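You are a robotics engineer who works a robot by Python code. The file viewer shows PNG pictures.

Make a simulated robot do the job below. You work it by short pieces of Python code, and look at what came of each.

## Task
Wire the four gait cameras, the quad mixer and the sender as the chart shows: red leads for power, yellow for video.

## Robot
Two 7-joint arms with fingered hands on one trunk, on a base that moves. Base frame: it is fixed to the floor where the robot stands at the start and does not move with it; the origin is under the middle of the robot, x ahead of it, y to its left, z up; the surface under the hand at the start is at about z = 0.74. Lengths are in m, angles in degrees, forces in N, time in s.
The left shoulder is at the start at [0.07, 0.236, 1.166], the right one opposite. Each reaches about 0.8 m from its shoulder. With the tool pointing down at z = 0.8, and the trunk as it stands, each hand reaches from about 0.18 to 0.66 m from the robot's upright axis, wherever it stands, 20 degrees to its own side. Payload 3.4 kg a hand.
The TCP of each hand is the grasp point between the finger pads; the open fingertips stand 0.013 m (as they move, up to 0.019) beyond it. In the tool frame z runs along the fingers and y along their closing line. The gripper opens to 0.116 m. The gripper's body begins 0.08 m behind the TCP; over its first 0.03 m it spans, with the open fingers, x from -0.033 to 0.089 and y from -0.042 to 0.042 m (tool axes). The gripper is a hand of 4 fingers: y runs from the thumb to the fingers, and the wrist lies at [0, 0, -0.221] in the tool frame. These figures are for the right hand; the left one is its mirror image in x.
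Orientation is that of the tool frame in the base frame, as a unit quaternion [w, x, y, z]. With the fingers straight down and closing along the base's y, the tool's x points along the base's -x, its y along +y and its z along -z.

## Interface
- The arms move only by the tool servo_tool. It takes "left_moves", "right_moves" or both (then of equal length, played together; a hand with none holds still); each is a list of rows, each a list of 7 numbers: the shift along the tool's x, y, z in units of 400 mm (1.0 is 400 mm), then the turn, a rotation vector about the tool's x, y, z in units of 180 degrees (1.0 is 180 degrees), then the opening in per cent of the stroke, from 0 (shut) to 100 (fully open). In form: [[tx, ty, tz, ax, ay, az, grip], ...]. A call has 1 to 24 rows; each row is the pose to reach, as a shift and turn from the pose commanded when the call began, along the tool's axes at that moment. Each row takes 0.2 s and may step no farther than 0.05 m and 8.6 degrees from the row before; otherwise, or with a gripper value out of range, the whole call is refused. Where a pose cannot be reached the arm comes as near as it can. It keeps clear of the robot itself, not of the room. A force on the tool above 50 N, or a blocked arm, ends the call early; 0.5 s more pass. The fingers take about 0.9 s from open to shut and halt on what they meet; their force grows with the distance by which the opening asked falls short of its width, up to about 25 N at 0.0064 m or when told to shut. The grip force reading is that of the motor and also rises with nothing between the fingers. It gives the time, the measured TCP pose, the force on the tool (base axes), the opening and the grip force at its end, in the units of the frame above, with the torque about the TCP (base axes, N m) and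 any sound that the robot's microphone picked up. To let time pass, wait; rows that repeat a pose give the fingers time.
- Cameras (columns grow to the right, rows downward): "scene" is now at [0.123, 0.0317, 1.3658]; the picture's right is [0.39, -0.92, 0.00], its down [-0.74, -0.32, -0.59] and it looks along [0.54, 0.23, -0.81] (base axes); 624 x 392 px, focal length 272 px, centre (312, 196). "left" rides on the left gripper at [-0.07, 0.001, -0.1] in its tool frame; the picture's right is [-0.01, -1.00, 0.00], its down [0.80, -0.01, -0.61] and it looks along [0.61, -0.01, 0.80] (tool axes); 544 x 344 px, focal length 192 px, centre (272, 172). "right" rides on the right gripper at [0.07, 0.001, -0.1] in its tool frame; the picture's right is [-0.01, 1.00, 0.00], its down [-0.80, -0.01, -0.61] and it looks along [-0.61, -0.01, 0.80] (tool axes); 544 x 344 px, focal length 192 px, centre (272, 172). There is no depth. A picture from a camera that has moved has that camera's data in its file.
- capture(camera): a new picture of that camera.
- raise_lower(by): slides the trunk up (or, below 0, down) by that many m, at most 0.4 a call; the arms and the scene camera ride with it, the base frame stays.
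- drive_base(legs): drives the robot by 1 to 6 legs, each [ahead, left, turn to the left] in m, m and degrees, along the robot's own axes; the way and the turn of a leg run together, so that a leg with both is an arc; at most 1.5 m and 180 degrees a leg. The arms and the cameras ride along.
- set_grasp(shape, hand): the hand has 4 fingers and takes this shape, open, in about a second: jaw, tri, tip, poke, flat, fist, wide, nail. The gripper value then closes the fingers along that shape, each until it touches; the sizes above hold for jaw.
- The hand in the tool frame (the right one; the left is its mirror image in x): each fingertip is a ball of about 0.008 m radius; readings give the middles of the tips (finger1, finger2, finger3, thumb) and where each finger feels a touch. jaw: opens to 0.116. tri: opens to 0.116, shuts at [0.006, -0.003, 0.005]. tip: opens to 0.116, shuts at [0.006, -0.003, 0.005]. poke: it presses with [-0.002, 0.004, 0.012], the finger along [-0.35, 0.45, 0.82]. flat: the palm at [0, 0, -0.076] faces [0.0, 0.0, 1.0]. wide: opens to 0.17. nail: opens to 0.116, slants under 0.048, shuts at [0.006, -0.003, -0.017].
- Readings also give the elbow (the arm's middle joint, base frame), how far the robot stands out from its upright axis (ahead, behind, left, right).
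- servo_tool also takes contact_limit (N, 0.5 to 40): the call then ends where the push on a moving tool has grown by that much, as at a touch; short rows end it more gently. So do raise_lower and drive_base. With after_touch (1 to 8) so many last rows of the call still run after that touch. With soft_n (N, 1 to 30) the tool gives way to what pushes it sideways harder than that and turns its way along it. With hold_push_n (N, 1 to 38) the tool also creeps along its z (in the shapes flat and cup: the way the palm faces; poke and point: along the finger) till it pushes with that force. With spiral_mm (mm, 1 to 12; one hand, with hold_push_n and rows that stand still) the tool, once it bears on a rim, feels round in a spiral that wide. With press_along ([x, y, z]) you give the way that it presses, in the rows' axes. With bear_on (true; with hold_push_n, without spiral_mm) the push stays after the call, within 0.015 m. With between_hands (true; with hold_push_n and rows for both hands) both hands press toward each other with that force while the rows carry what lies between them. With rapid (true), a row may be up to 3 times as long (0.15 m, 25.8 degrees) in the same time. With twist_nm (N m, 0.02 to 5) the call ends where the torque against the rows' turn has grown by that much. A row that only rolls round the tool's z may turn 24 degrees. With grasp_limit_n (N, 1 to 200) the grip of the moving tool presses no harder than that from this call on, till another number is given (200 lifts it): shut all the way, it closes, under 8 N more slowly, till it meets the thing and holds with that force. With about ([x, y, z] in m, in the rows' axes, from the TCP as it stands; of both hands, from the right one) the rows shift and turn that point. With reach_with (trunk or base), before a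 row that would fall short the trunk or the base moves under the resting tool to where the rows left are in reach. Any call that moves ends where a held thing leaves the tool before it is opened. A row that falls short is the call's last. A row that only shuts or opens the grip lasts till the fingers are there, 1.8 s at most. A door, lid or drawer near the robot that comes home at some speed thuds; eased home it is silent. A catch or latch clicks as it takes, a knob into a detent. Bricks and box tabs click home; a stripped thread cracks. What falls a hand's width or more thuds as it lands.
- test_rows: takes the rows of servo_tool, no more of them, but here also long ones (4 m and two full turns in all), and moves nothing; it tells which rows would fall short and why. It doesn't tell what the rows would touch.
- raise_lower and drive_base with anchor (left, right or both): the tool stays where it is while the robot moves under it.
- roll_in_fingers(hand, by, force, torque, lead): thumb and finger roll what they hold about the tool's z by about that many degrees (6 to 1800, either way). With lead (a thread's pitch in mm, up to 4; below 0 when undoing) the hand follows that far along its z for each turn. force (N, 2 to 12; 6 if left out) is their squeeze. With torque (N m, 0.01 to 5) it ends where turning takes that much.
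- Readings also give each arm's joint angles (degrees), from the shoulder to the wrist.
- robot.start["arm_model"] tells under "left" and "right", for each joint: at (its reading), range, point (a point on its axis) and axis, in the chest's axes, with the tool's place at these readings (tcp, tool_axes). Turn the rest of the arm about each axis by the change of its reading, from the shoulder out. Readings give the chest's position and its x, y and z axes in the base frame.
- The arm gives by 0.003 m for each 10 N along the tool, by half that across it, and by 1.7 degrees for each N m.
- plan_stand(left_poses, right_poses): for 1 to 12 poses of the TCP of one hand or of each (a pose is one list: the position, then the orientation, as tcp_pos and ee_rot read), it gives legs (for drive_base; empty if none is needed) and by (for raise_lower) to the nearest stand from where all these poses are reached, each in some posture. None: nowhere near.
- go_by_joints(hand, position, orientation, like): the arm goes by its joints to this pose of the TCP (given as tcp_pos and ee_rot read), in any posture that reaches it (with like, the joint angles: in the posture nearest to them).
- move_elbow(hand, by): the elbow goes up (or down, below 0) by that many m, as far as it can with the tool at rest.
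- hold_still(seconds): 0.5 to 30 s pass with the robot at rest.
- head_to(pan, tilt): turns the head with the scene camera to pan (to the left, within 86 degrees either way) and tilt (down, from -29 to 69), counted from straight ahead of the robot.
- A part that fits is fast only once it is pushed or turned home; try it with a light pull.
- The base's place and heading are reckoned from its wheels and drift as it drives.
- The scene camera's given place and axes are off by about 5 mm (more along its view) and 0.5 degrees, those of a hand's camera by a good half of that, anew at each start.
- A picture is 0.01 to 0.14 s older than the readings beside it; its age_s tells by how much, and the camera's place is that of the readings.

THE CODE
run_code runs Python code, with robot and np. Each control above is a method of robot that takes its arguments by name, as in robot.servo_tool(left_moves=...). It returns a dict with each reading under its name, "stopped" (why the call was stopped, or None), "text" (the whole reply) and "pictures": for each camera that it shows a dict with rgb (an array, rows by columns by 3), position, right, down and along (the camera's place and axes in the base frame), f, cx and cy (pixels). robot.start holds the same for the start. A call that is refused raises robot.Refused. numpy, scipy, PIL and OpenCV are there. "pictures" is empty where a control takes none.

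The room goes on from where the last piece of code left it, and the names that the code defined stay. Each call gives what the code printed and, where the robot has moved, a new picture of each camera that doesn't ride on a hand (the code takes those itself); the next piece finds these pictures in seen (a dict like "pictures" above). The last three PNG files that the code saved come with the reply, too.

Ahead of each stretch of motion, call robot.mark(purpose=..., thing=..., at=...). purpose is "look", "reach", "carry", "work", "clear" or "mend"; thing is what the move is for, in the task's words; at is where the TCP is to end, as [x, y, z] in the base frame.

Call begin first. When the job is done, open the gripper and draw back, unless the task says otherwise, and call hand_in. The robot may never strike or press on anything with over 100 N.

Request:
begin()

```text
The code runs in /workdir/runs/start0.
time: 0.0
left_tcp_pos: [0.3674, 0.3851, 1.0674]
left_ee_rot: [-0.001, 0.0, 1.0, 0.0]
left_contact_force: [-0.5, -0.1, -0.6]
left_moment: [0.01, -0.03, -0.02]
left_opening: 0.1158
left_grasp_force: 0.0
left_shape: jaw
left_fingertips: [[-0.0187, 0.0663, 0.0056], [0.0192, 0.0659, 0.0049], [0.0186, -0.0663, 0.0047], [-0.0185, -0.0658, 0.0053]]
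left_joint angles: [47.9, 83.6, -22.2, 116.7, 98.1, -114.9, 122.3]
left_elbow: [0.1196, 0.5065, 1.1561]
right_tcp_pos: [0.5533, -0.0332, 1.0525]
right_ee_rot: [0.0, 0.0, 1.0, -0.001]
right_contact_force: [0.5, 0.9, 0.4]
right_moment: [0.0, -0.01, -0.01]
right_opening: 0.1158
right_grasp_force: 0.0
right_shape: jaw
right_fingertips: [[0.0189, 0.0656, 0.005], [-0.0189, 0.0662, 0.0041], [-0.0193, -0.0661, 0.0049], [0.0189, -0.0661, 0.0056]]
right_joint angles: [91.1, 6.5, -68.5, 58.7, -100.8, 108.8, 140.6]
right_elbow: [0.3478, -0.2404, 1.1827]
trunk travel left (down, up): [-0.673, 0.267]
robot x, y, heading: [0.0012, -0.0022, 0.3]
stands out: [0.603, 0.263, 0.575, 0.315]
chest position: [0.0036, 0.0016, 1.1659]
chest axes: [[1.0, 0.0, -0.0027], [0.0, 1.0, -0.0014], [0.0027, 0.0014, 1.0]]
head pan, tilt: [23.2, 53.8]
at 0 s; pictures: scene
```

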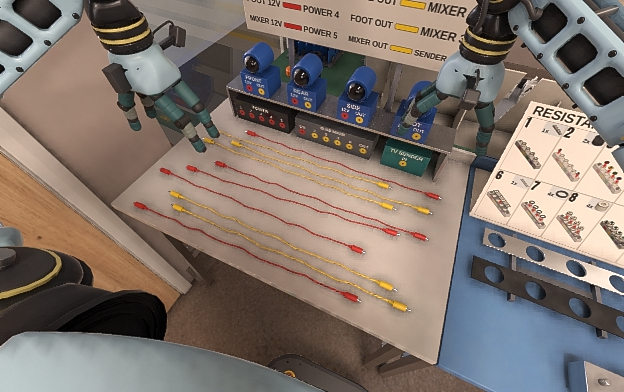

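```python
from PIL import Image
import cv2
print(robot.start.keys())
def sv(p,name,scale=2,crop=None):
    im=Image.fromarray(np.asarray(p['rgb']).astype(np.uint8))
    if crop: im=im.crop(crop)
    im=im.resize((int(im.width*scale),int(im.height*scale)),Image.BICUBIC)
    im.save(name)
P={}
for c in ['scene','left','right']:
    r=robot.capture(camera=c)
    P[c]=r['pictures'][c]
    print(c,{k:v for k,v in P[c].items() if k!='rgb'})
    sv(P[c],c+'.png',2.5)
print(robot.start['arm_model'])
```

```text
dict_keys(['stopped', 'text', 'time', 'left_tcp_pos', 'left_ee_rot', 'left_contact_force', 'left_moment', 'left_opening', 'left_grasp_force', 'left_shape', 'left_fingertips', 'left_joint angles', 'left_elbow', 'right_tcp_pos', 'right_ee_rot', 'right_contact_force', 'right_moment', 'right_opening', 'right_grasp_force', 'right_shape', 'right_fingertips', 'right_joint angles', 'right_elbow', 'trunk travel left (down, up)', 'robot x, y, heading', 'stands out', 'chest position', 'chest axes', 'head pan, tilt', 'pictures', 'arm_model'])
scene {'position': array([0.123 , 0.0317, 1.3658]), 'right': array([ 3.938e-01, -9.192e-01,  3.000e-04]), 'down': array([-0.7437, -0.3188, -0.5876]), 'along': array([ 0.5402,  0.2312, -0.8091]), 'f': 271.9, 'cx': 312.0, 'cy': 196.0, 'age_s': 0.05}
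left {'position': array([0.4374, 0.387 , 1.1678]), 'right': array([ 0.0093, -1.    ,  0.0011]), 'down': array([-0.7935, -0.0067,  0.6087]), 'along': array([-0.6086, -0.0065, -0.7935]), 'f': 192.4, 'cx': 272.0, 'cy': 172.0, 'age_s': 0.029}
right {'position': array([ 0.4824, -0.0331,  1.1523]), 'right': array([ 0.009 ,  1.    , -0.0011]), 'down': array([ 0.7949, -0.0065,  0.6067]), 'along': array([ 0.6066, -0.0063, -0.7949]), 'f': 192.4, 'cx': 272.0, 'cy': 172.0, 'age_s': 0.036}
{'left': {'at': [47.94, 83.57, -22.24, 116.74, 98.08, -114.94, 122.3], 'range': [[-66.0, 170.0], [-23.0, 147.0], [-147.0, 147.0], [2.0, 144.0], [-164.0, 164.0], [-115.0, 115.0], [-172.0, 172.0]], 'point': [[0.0668, 0.1675, 0.0005], [0.0668, 0.2344, 0.0006], [0.0737, 0.316, -0.0054], [0.1154, 0.505, -0.0069], [0.2034, 0.4827, 0.038], [0.3612, 0.3825, 0.1255], [0.3614, 0.3826, 0.0705]], 'axis': [[0.0, -1.0, -0.0014], [0.6679, -0.0011, 0.7443], [-0.0833, -0.9938, 0.0733], [0.4319, -0.1023, -0.8961], [-0.7646, 0.4855, -0.4239], [-0.5344, -0.8452, -0.0041], [-0.0043, -0.0021, 1.0]], 'slides': [False, False, False, False, False, False, False], 'tcp': [0.3621, 0.383, -0.0959], 'tool_axes': [[-1.0, 0.0001, -0.0043], [0.0001, 1.0, 0.0021], [0.0043, 0.0021, -1.0]]}, 'right': {'at': [91.06, 6.52, -68.51, 58.71, -100.77, 108.83, 140.58], 'range': [[-66.0, 170.0], [-23.0, 147.0], [-147.0, 147.0], [2.0, 144.0], [-164.0, 164.0], [-115.0, 115.0], [-172.0, 172.0]], 'point': [[0.0669, -0.1709, 0.0], [0.0669, -0.2378, -0.0001], [0.1484, -0.2471, 0.0016], [0.3413, -0.2423, 0.0162], [0.4224, -0.1879, 0.043], [0.5462, -0.0371, 0.1104], [0.5464, -0.037, 0.0554]], 'axis': [[0.0, -1.0, -0.0014], [0.0212, 0.0014, -0.9998], [0.9933, -0.1135, 0.0209], [-0.0613, -0.3653, 0.9289], [0.5995, 0.7306, 0.3268], [-0.7725, 0.635, -0.0024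], [0.0045, 0.0018, -1.0]], 'slides': [False, False, False, False, False, False, False], 'tcp': [0.5472, -0.0367, -0.111], 'tool_axes': [[-1.0, 0.0001, -0.0045], [0.0001, 1.0, 0.0018], [0.0045, 0.0018, -1.0]]}}
at 0 s; pictures: scene.png, left.png, right.png
```

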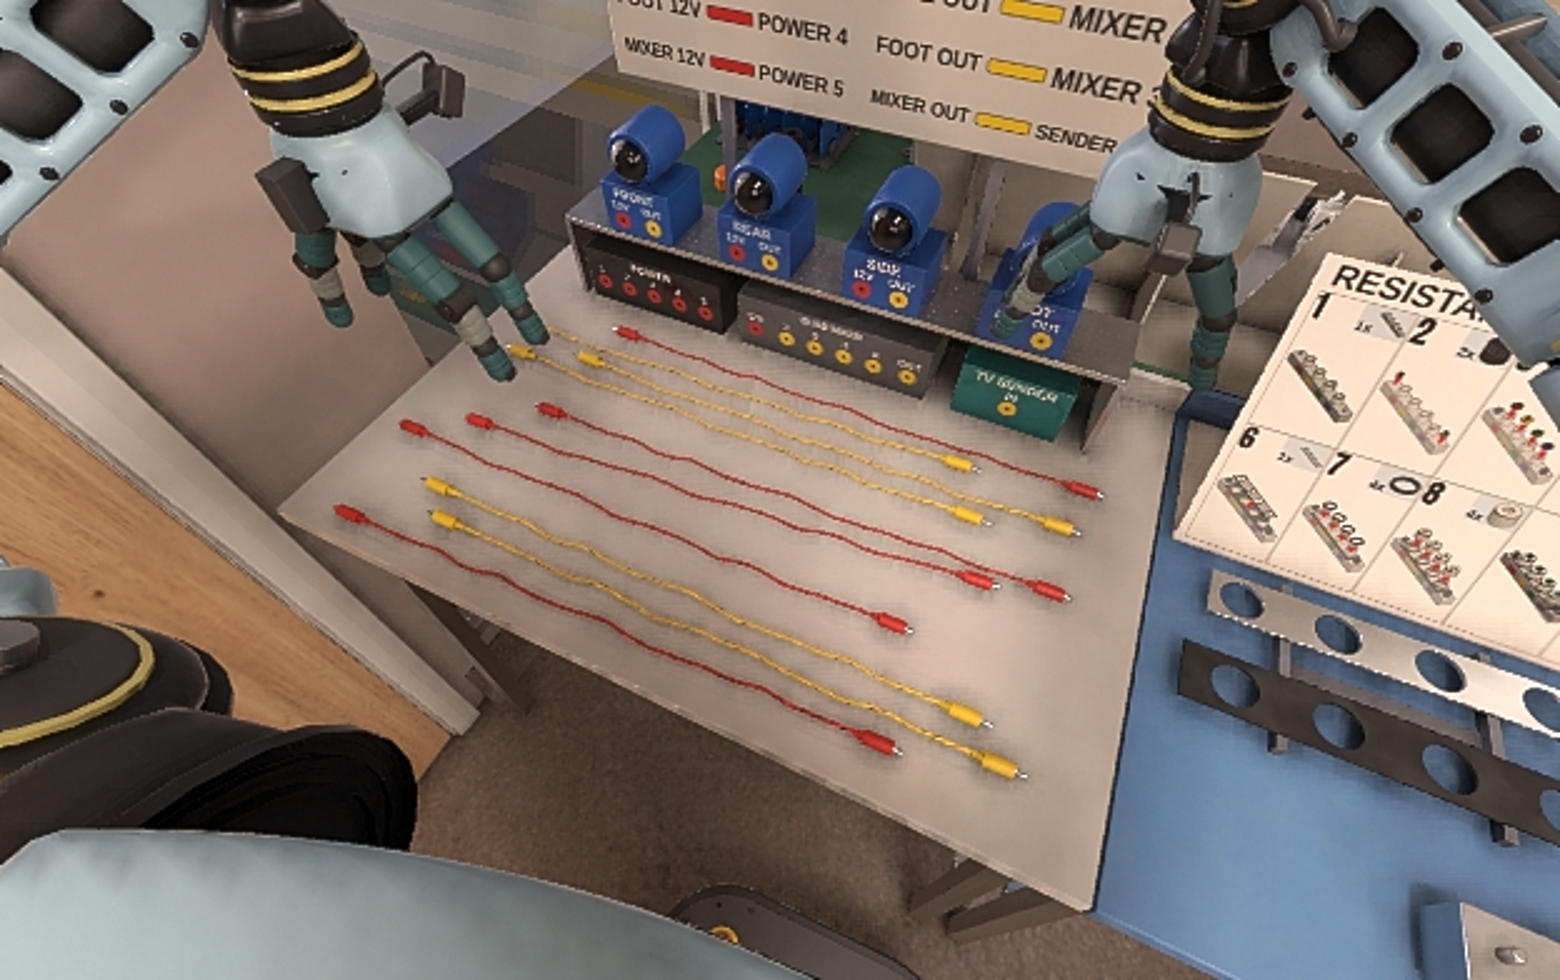

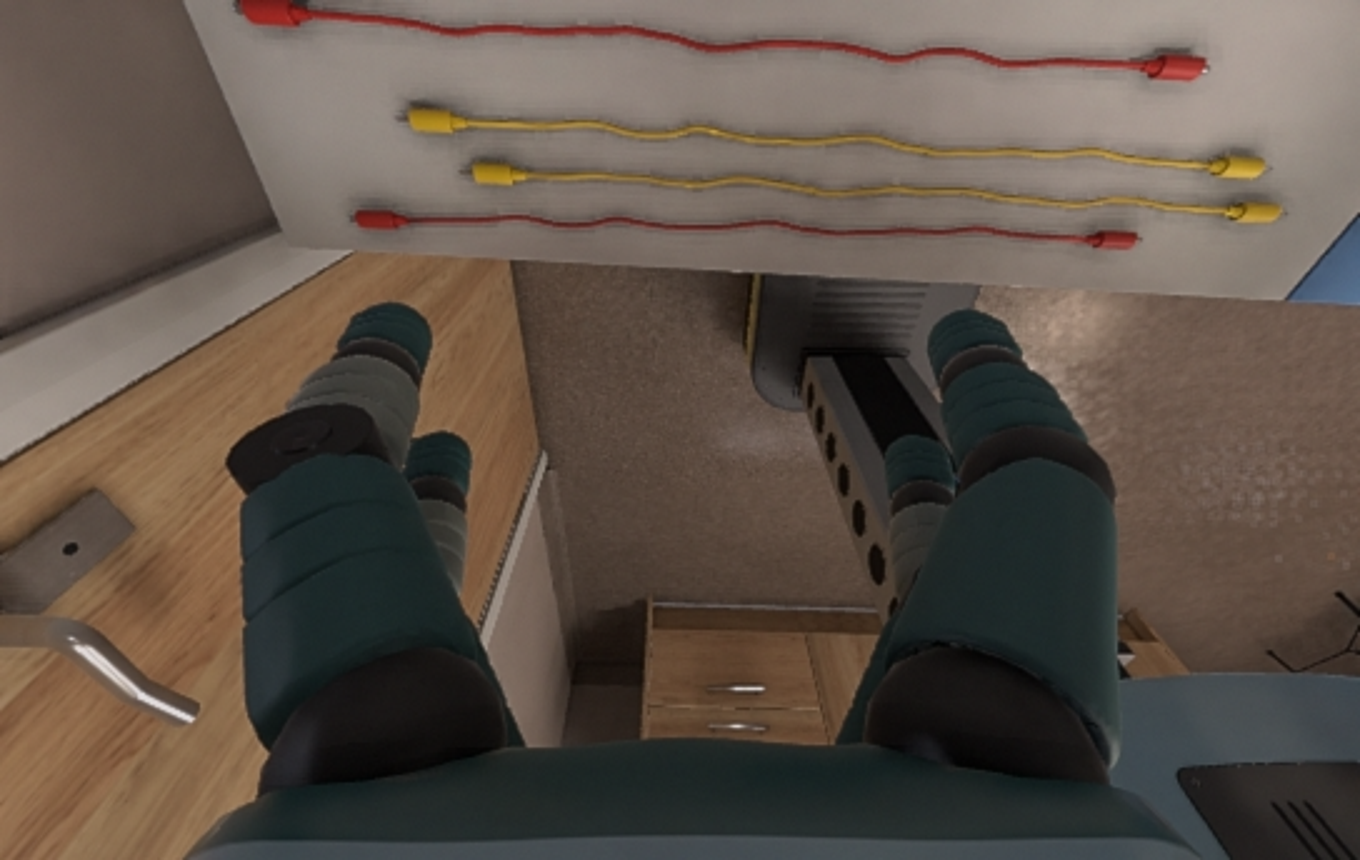

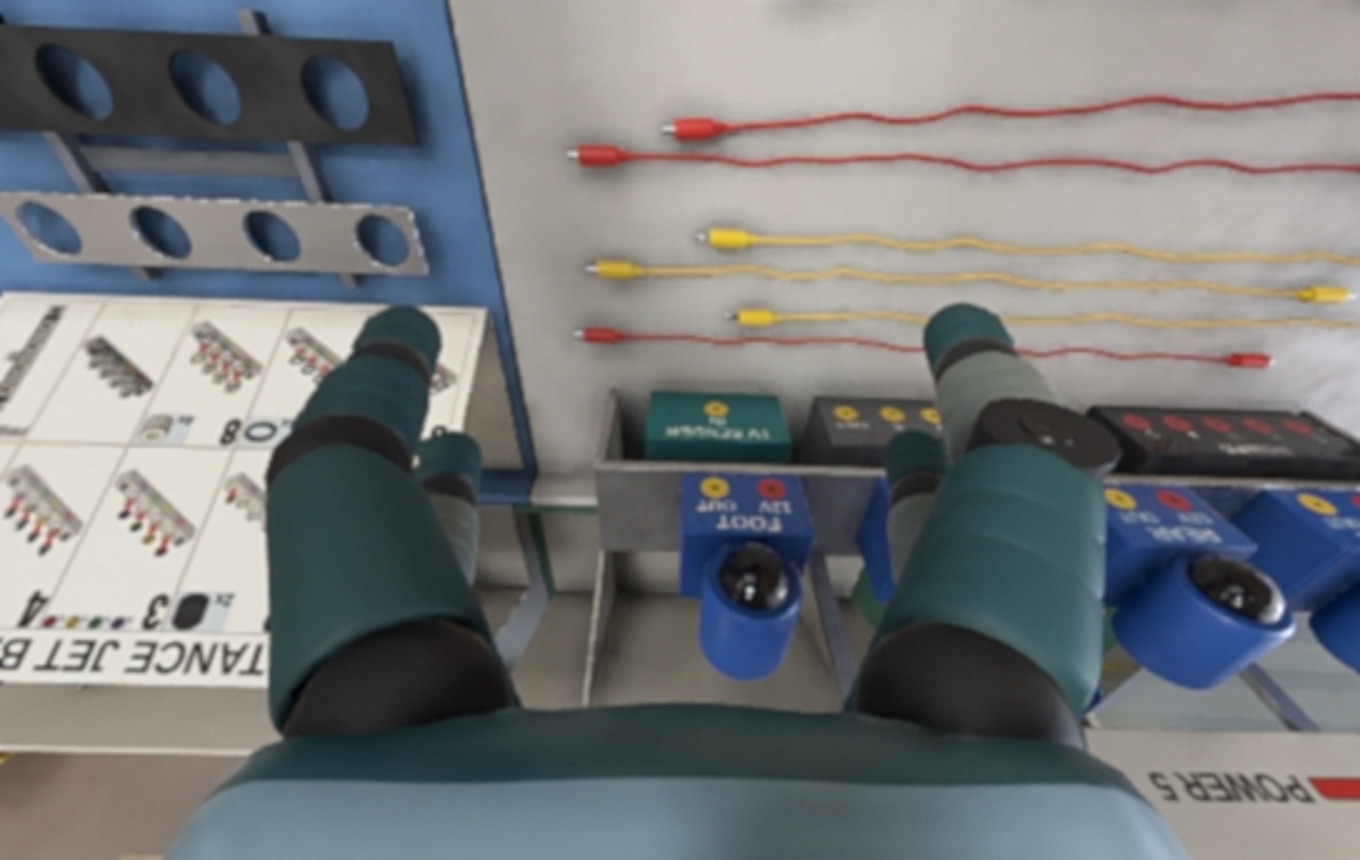

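```python
P0=dict(P)
robot.mark(purpose='look',thing='chart',at=[0.5533,-0.0332,1.0525])
r=robot.head_to(pan=18,tilt=28)
p=robot.capture(camera='scene')['pictures']['scene']
P1=p
print({k:v for k,v in p.items() if k!='rgb'})
sv(p,'scene.png',2.5)
```

```text
{'position': array([0.1435, 0.0313, 1.4048]), 'right': array([ 3.095e-01, -9.509e-01,  5.000e-04]), 'down': array([-0.4483, -0.1464, -0.8818]), 'along': array([ 0.8386,  0.2727, -0.4716]), 'f': 271.9, 'cx': 312.0, 'cy': 196.0, 'age_s': 0.046}
at 1 s; pictures: scene, scene.png
```

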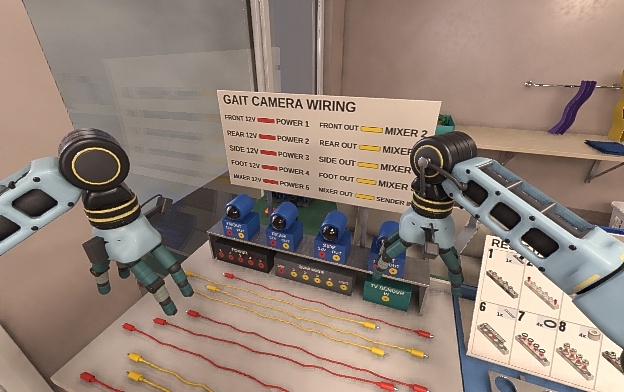

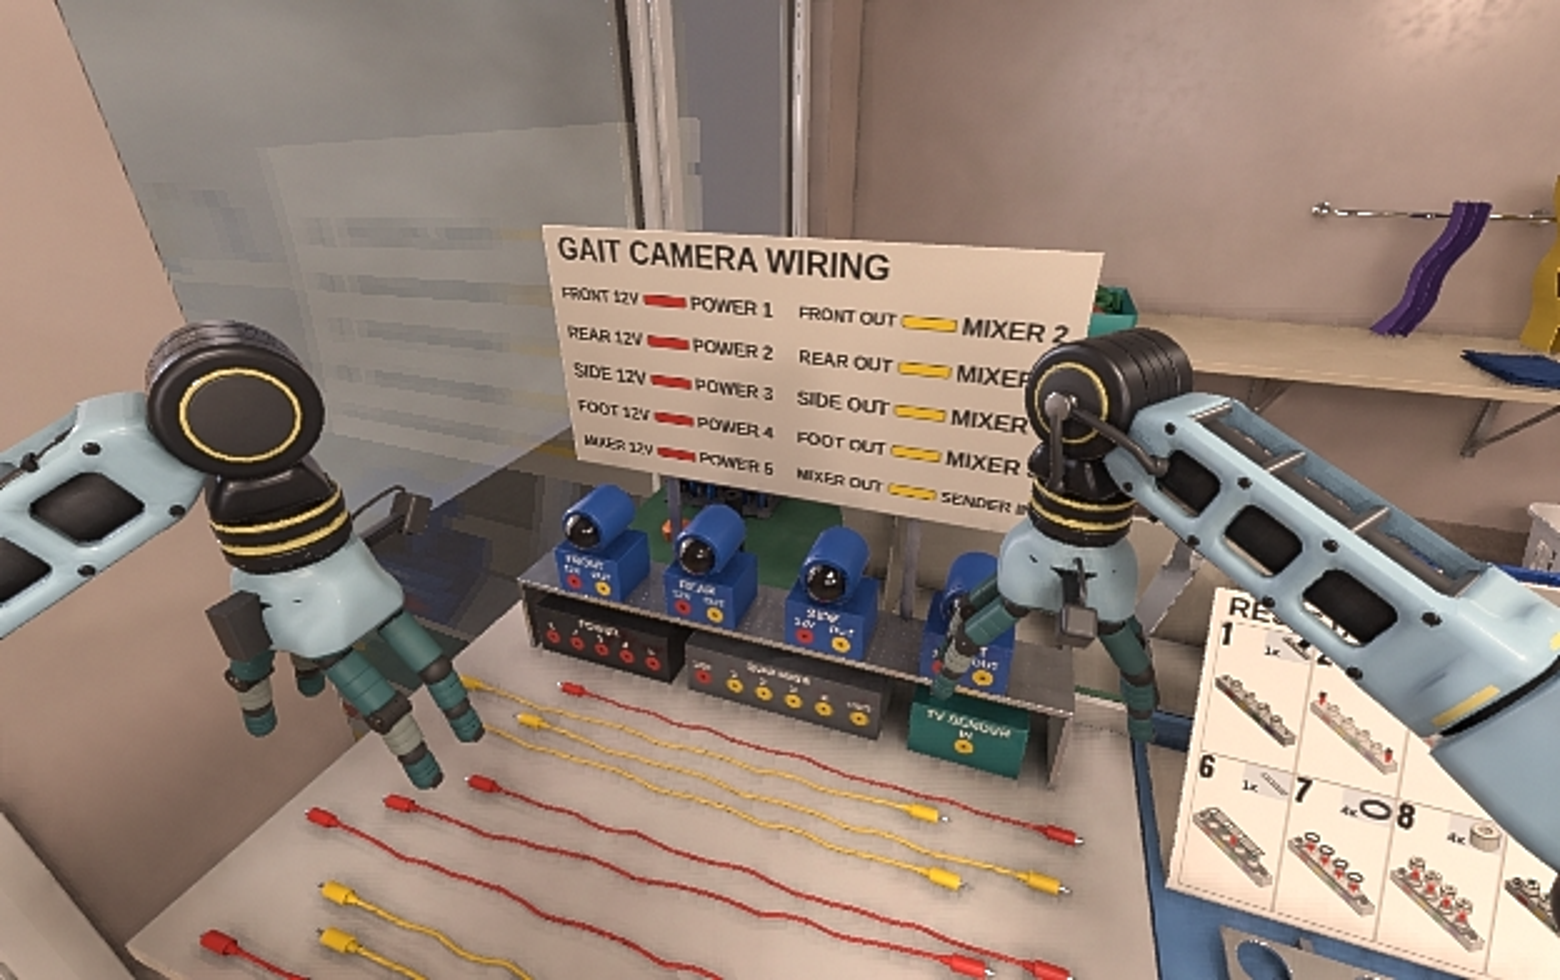

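```python
from scipy.spatial.transform import Rotation as Rot, Slerp
np.set_printoptions(precision=4,suppress=True,linewidth=160)
def ray(p,u,v):
    d=np.array(p['along'])+np.array(p['right'])*(u-p['cx'])/p['f']+np.array(p['down'])*(v-p['cy'])/p['f']
    return np.array(p['position']),d/np.linalg.norm(d)
def onz(p,u,v,z):
    o,d=ray(p,u,v); return o+d*(z-o[2])/d[2]
def proj(p,X):
    d=np.asarray(X)-np.array(p['position']); z=d@np.array(p['along'])
    return np.stack([p['cx']+p['f']*(d@np.array(p['right']))/z,p['cy']+p['f']*(d@np.array(p['down']))/z],-1)
def tri(obs):
    A=np.zeros((3,3));b=np.zeros(3)
    for p,u,v in obs:
        o,d=ray(p,u,v);M=np.eye(3)-np.outer(d,d);A+=M;b+=M@o
    X=np.linalg.solve(A,b)
    return X,[np.round(proj(p,X)-[u,v],1) for p,u,v in obs]
from PIL import ImageDraw
def zoom(p,name,box,s=6,marks=None,grid=10):
    im=Image.fromarray(np.asarray(p['rgb']).astype(np.uint8)).crop(box)
    im=im.resize((im.width*s,im.height*s),Image.BICUBIC)
    d=ImageDraw.Draw(im)
    if grid:
        for u in range((box[0]//grid+1)*grid,box[2],grid):
            d.line([((u-box[0])*s,0),((u-box[0])*s,8)],fill=(0,255,255)); d.text(((u-box[0])*s+2,8),str(u),fill=(0,255,255))
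        for v in range((box[1]//grid+1)*grid,box[3],grid):
            d.line([(0,(v-box[1])*s),(8,(v-box[1])*s)],fill=(0,255,255)); d.text((10,(v-box[1])*s-4),str(v),fill=(0,255,255))
    if marks is not None:
        for (u,v) in marks:
            x=(u-box[0])*s;y=(v-box[1])*s
            d.line([(x-5,y),(x+5,y)],fill=(0,255,0));d.line([(x,y-5),(x,y+5)],fill=(0,255,0))
    im.save(name)
zoom(P0['scene'],'a.png',(215,30,465,200),6)
zoom(P0['right'],'b.png',(220,110,544,280),5)
zoom(P1,'c.png',(195,180,445,340),6)
```

```text
at 1 s; pictures: a.png, b.png, c.png
```

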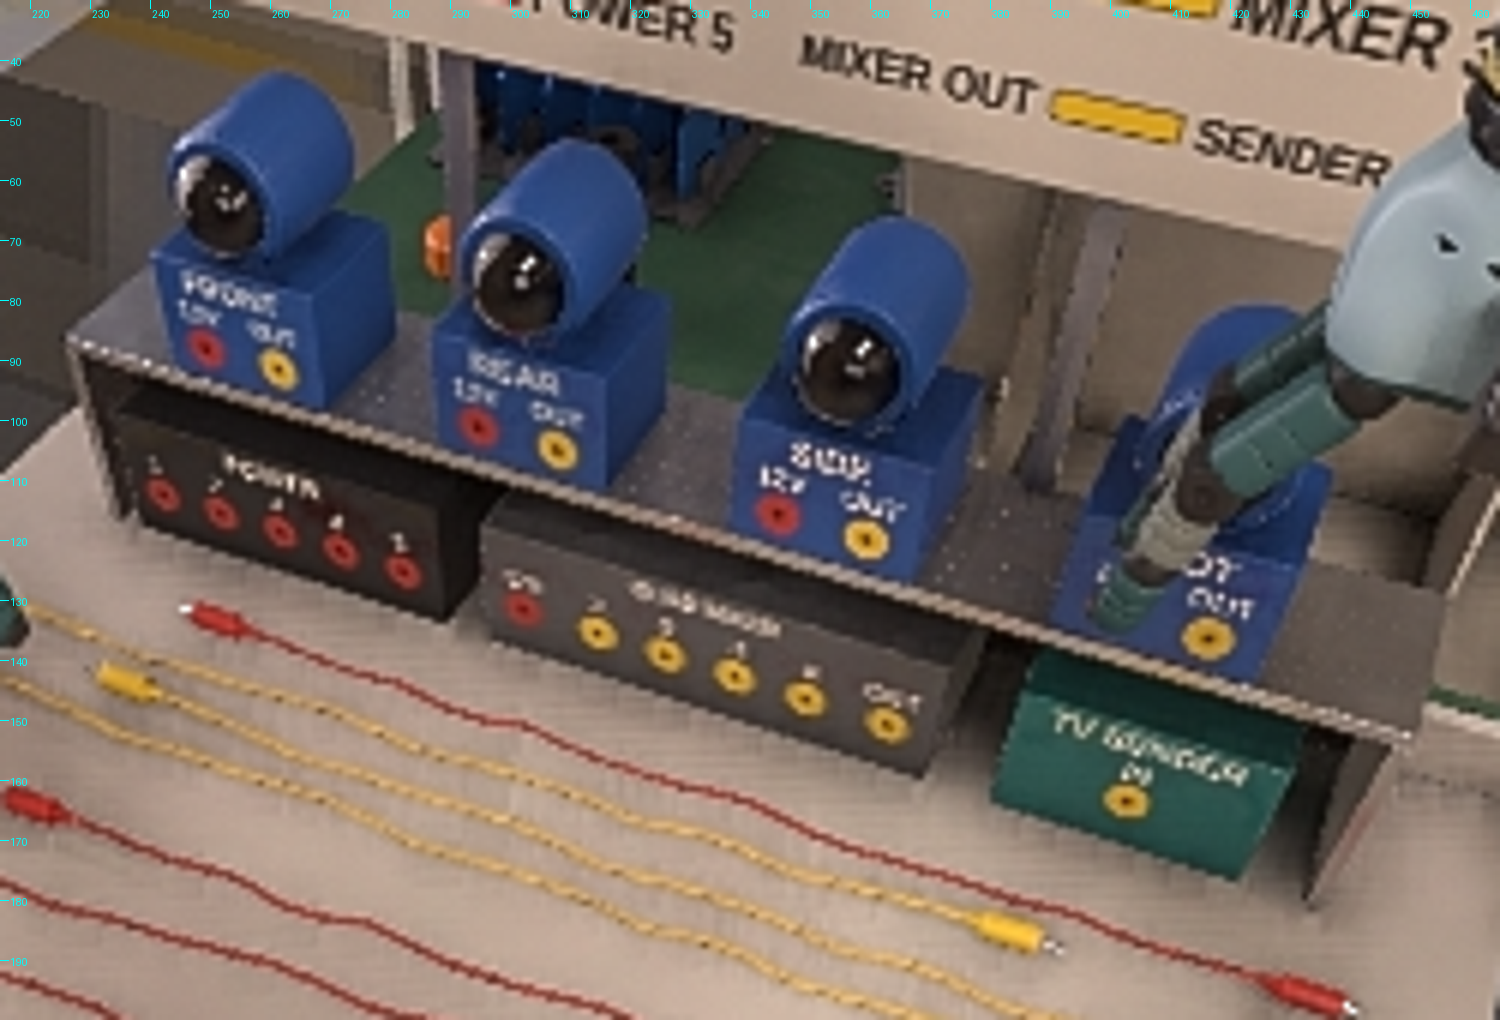

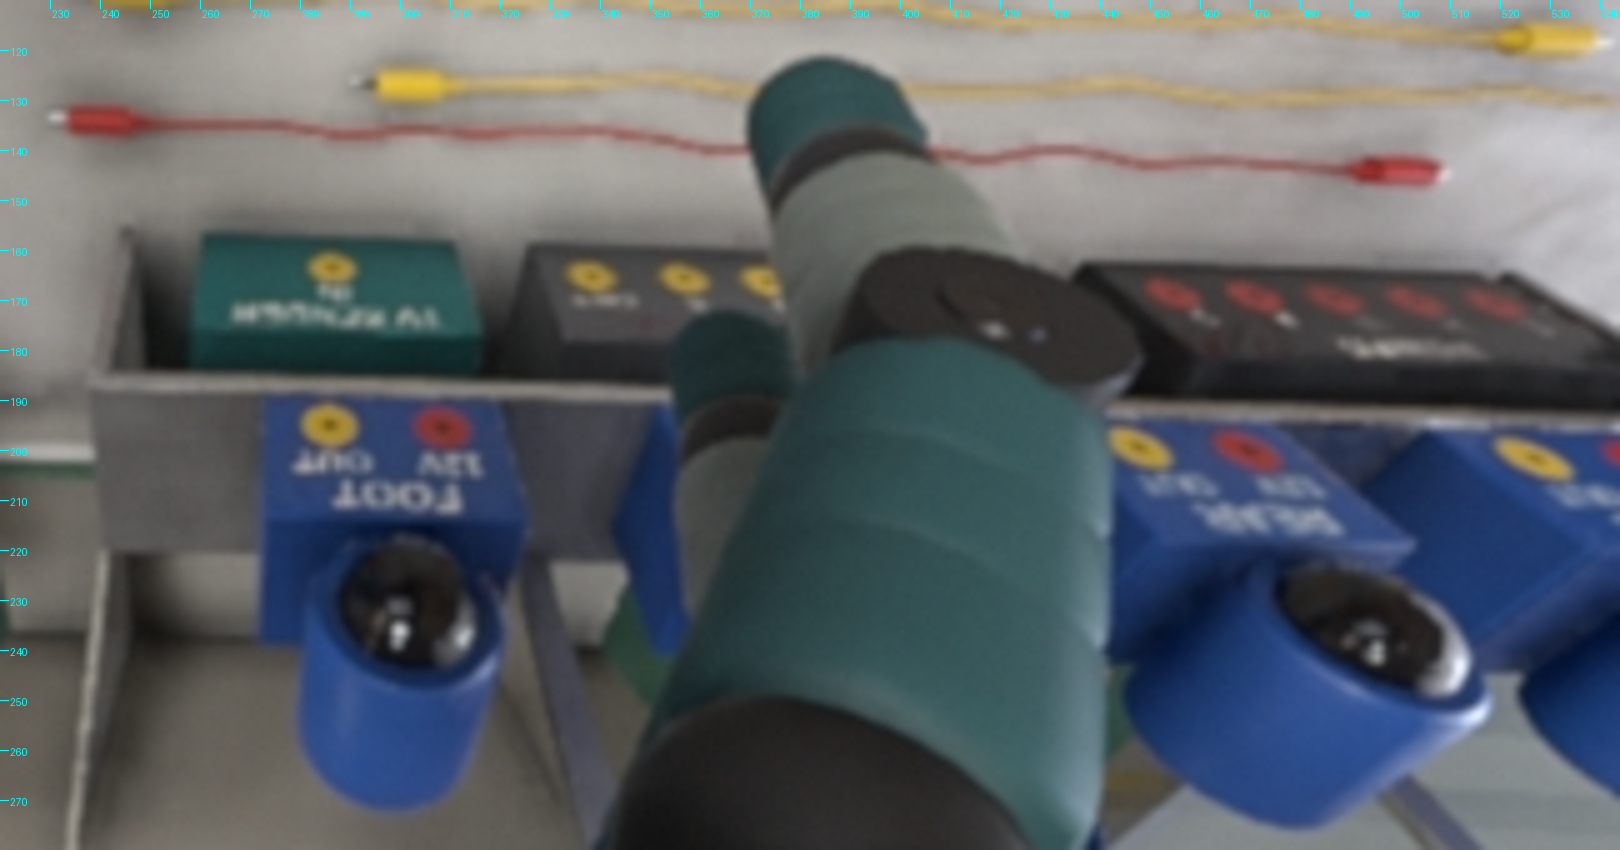

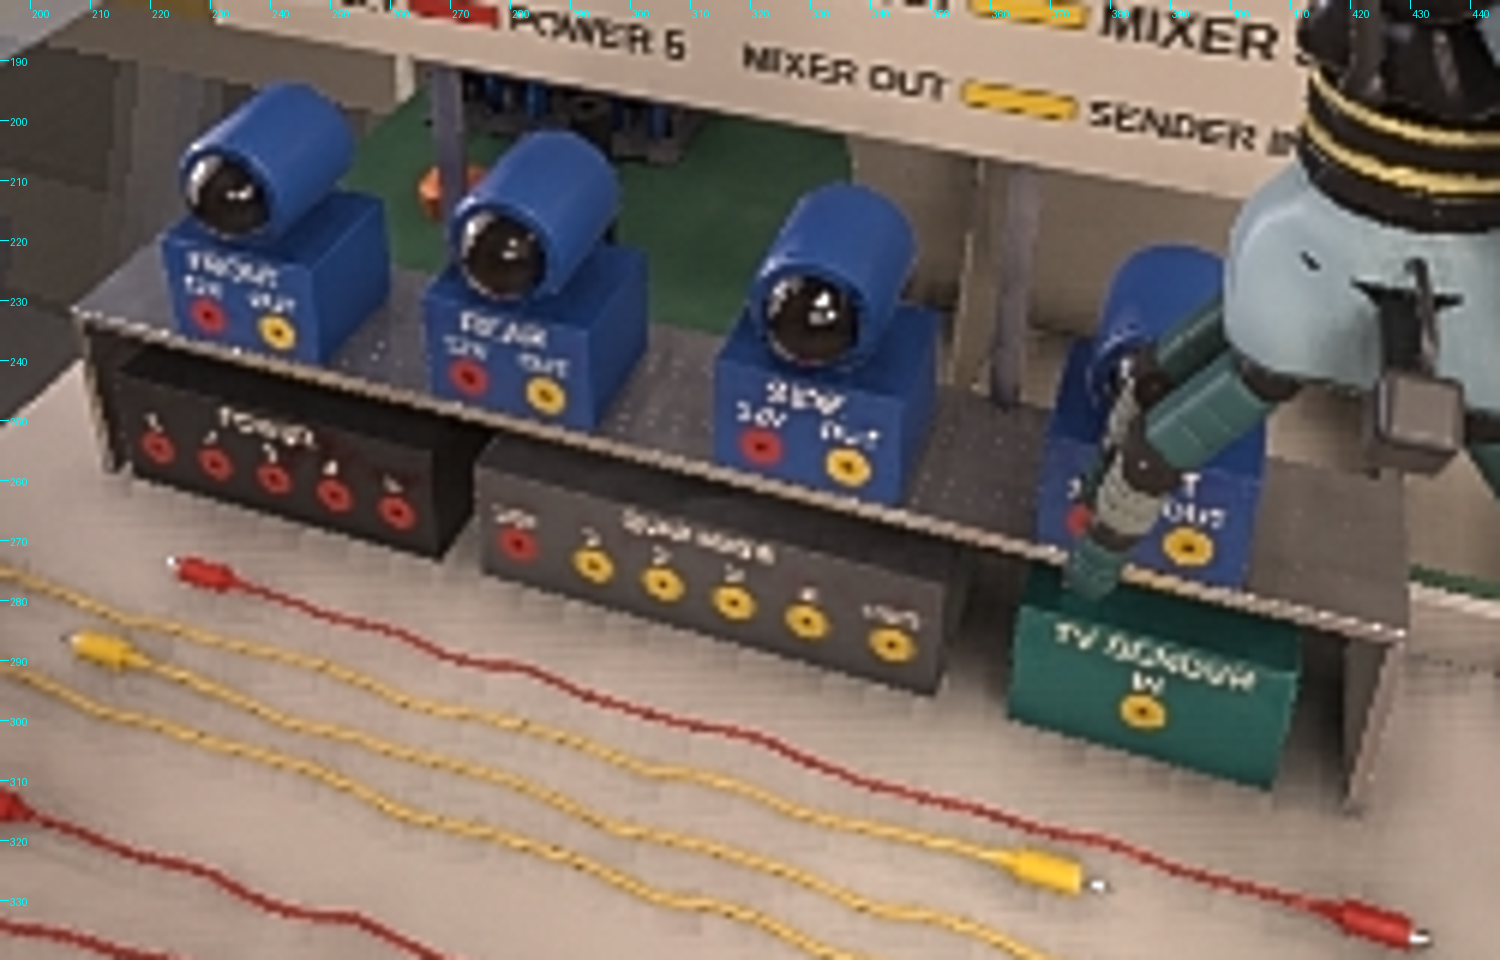

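```python
S0,R0,L0=P0['scene'],P0['right'],P0['left']
a=lambda x,y:(S0,215+x/6,30+y/6)
b=lambda x,y:(R0,220+x/5,110+y/5)
c=lambda x,y:(P1,195+x/6,180+y/6)
obs={
'FRONT12':[a(206,348),c(207,316)],
'FRONTOUT':[a(278,369),c(278,331),b(1535,460)],
'REAR12':[a(478,427),c(468,377),b(1250,451)],
'REAROUT':[a(558,450),c(546,396),b(1140,447)],
'SIDE12':[a(777,514),c(761,447)],
'SIDEOUT':[a(866,539),c(847,466)],
'FOOT12':[c(1083,522),b(442,428)],
'FOOTOUT':[a(1208,638),c(1187,547),b(329,425)],
'P1':[a(163,494),c(158,447),b(1497,303)],
'P2':[a(221,511),c(215,463),b(1416,301)],
'P3':[a(280,530),c(273,478),b(1335,299)],
'P4':[a(341,550),c(334,494),b(1254,296)],
'P5':[a(403,570),c(396,511),b(1172,293)],
'M12':[a(523,608),c(518,544)],
'M1':[a(597,632),c(593,565)],
'M2':[a(665,654),c(662,583)],
'M3':[a(734,676),c(734,602),b(768,281)],
'M4':[a(805,698),c(806,621),b(684,279)],
'MOUT':[a(886,724),c(891,644),b(591,276)],
'SEND':[a(1126,801),c(1142,712),b(332,268)],
'shelfR':[a(1412,737),c(1404,634),b(92,380)],
'shelfL':[a(68,342),c(75,313)],
'legR':[a(1308,905),c(1350,812),b(127,232)],
'sendBR':[a(1238,880),c(1272,787),b(203,233)],
'sendBL':[a(992,801),c(1008,717),b(455,241)],
'sendTR':[a(1290,770),c(1296,677),b(193,330)],
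'mixBR':[a(921,777),c(937,694),b(528,243)],
'powBR':[a(445,621),c(442,558),b(1085,262)],
'red0L':[a(217,620),c(203,574),b(1410,171)],
'red0R':[a(1315,998),c(1380,927),b(98,120)],
'y1R':[a(1012,933),c(1050,870),b(410,86)],
'y2L':[a(122,682),c(98,648),b(1560,41)],
'lensFOOT':[b(408,600),c(1125,385)],
'lensREAR':[a(518,283),c(503,255),b(1370,625)],
}
for k,o in obs.items():
    X,e=tri(o); print(k,X,e)
```

```text
FRONT12 [0.7514 0.5123 0.88  ] [array([-0., -0.]), array([ 0., -0.])]
FRONTOUT [0.7659 0.4782 0.8729] [array([ 0.3, -1.4]), array([-0. , -1.3]), array([-1.9, -4.1])]
REAR12 [0.7614 0.3615 0.8725] [array([ 0.1, -1.3]), array([ 0.1, -1.3]), array([-1.5, -3.7])]
REAROUT [0.7595 0.3166 0.8724] [array([ 0.2, -1.2]), array([-0. , -1.3]), array([-1.4, -3.5])]
SIDE12 [0.7523 0.1991 0.8703] [array([0.2, 0. ]), array([-0.2, -0. ])]
SIDEOUT [0.7577 0.1561 0.8652] [array([0.1, 0. ]), array([-0.1, -0. ])]
FOOT12 [0.7767 0.0422 0.8483] [array([-0.2, -0.9]), array([-0.5, -1.1])]
FOOTOUT [ 0.7787 -0.0073  0.8443] [array([-0.2, -0.1]), array([-0.3, -0.8]), array([-0.7, -1. ])]
P1 [0.7706 0.5782 0.7619] [array([ 0.1, -1.2]), array([-0. , -1.3]), array([-1.8, -3.3])]
P2 [0.77   0.5385 0.7613] [array([ 0.1, -1. ]), array([-0. , -1.5]), array([-1.7, -3.1])]
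P3 [0.7698 0.4994 0.76  ] [array([ 0., -1.]), array([ 0. , -1.4]), array([-1.6, -3. ])]
P4 [0.7684 0.4587 0.7597] [array([ 0., -1.]), array([-0.1, -1.2]), array([-1.5, -2.8])]
P5 [0.7677 0.4186 0.7584] [array([-0., -1.]), array([-0.1, -1.2]), array([-1.4, -2.6])]
M12 [0.7484 0.3339 0.7703] [array([0.2, 0. ]), array([-0.2, -0. ])]
M1 [0.7449 0.2886 0.7718] [array([0.2, 0. ]), array([-0.2, -0. ])]
M2 [0.7517 0.2518 0.7637] [array([0.1, 0. ]), array([-0.1, -0. ])]
M3 [0.7619 0.2157 0.756 ] [array([ 0.1, -0.8]), array([-0.4, -1.1]), array([-1.3, -2.1])]
M4 [0.7645 0.1761 0.7518] [array([-0.1, -0.7]), array([-0.4, -1. ]), array([-1.2, -1.7])]
MOUT [0.7658 0.1306 0.7481] [array([-0. , -0.5]), array([-0.5, -0.9]), array([-1.1, -1.4])]
SEND [0.7712 0.0002 0.7359] [array([-0.1,  0. ]), array([-0.4, -0.5]), array([-0.6, -0.4])]
shelfR [ 0.7693 -0.1096  0.8268] [array([0.5, 0.2]), array([ 0.3, -0.2]), array([ 0.9, -0.2])]
shelfL [0.7625 0.612  0.8523] [array([0.1, 0. ]), array([-0.1, -0. ])]
legR [ 0.7731 -0.1081  0.6987] [array([0.7, 0.3]), array([ 0.1, -0.1]), array([ 0.9, -0. ])]
sendBR [ 0.7689 -0.0681  0.7065] [array([ 0.1, -0. ]), array([-0.3, -0.1]), array([-0.2, -0.1])]
sendBL [0.7677 0.0665 0.7132] [array([-0.2, -0.4]), array([-0.6, -0.7]), array([-1.1, -1. ])]
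sendTR [ 0.7827 -0.0695  0.7739] [array([0.1, 0.6]), array([-0.1, -0.9]), array([ 0.2, -0.3])]
mixBR [0.7666 0.1053 0.7174] [array([ 0.3, -0.5]), array([-0.8, -0.6]), array([-1., -1.])]
powBR [0.7669 0.3928 0.731 ] [array([ 0.2, -1.1]), array([-0.4, -1.2]), array([-1.5, -2.7])]
red0L [0.7069 0.509  0.7407] [array([-0.2, -1.3]), array([-0. , -1.6]), array([-2.2, -3.5])]
red0R [ 0.6946 -0.1149  0.719 ] [array([0.3, 0.2]), array([-0.3, -0.3]), array([ 0.2, -0. ])]
y1R [0.6752 0.0335 0.7218] [array([-0.2, -0.4]), array([-0.6, -0.4]), array([-1.1, -0.6])]
y2L [0.6451 0.5342 0.7368] [array([-0.2, -1.3]), array([-0.1, -1.5]), array([-2.6, -3.4])]
lensFOOT [0.8501 0.031  0.8816] [array([ 0.1, -1.9]), array([ 0.4, -1.3])]
lensREAR [0.7611 0.3359 0.9545] [array([ 0.3, -1.1]), array([ 0.2, -1.2]), array([-1.2, -4.1])]
at 1 s; pictures: none, as the robot has not moved
```

```python
zoom(S0,'a.png',(100,110,460,380),4)
zoom(L0,'b.png',(60,0,544,130),3)
zoom(R0,'c.png',(160,0,544,150),4)
for k in ['legR','sendBR','sendBL','mixBR','powBR','red0L','red0R','y1R','y2L']:
    print(k,[onz(p,u,v,0.74)[:2] for p,u,v in obs[k]])
```

```text
legR [array([ 0.7333, -0.0974]), array([ 0.7358, -0.0998]), array([ 0.7467, -0.1035])]
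sendBR [array([ 0.7359, -0.0627]), array([ 0.739 , -0.0643]), array([ 0.7476, -0.0649])]
sendBL [array([0.7397, 0.0641]), array([0.7415, 0.0631]), array([0.7535, 0.0637])]
mixBR [array([0.7417, 0.1028]), array([0.7448, 0.0999]), array([0.755 , 0.1012])]
powBR [array([0.7525, 0.386 ]), array([0.7539, 0.3841]), array([0.7692, 0.3919])]
red0L [array([0.7021, 0.5057]), array([0.7013, 0.5054]), array([0.7168, 0.522 ])]
red0R [array([ 0.6766, -0.1091]), array([ 0.6771, -0.111 ]), array([ 0.6844, -0.1113])]
y1R [array([0.6584, 0.0327]), array([0.6604, 0.0316]), array([0.6686, 0.0335])]
y2L [array([0.6375, 0.5277]), array([0.6375, 0.5278]), array([0.6516, 0.5417])]
at 1 s; pictures: a.png, b.png, c.png
```

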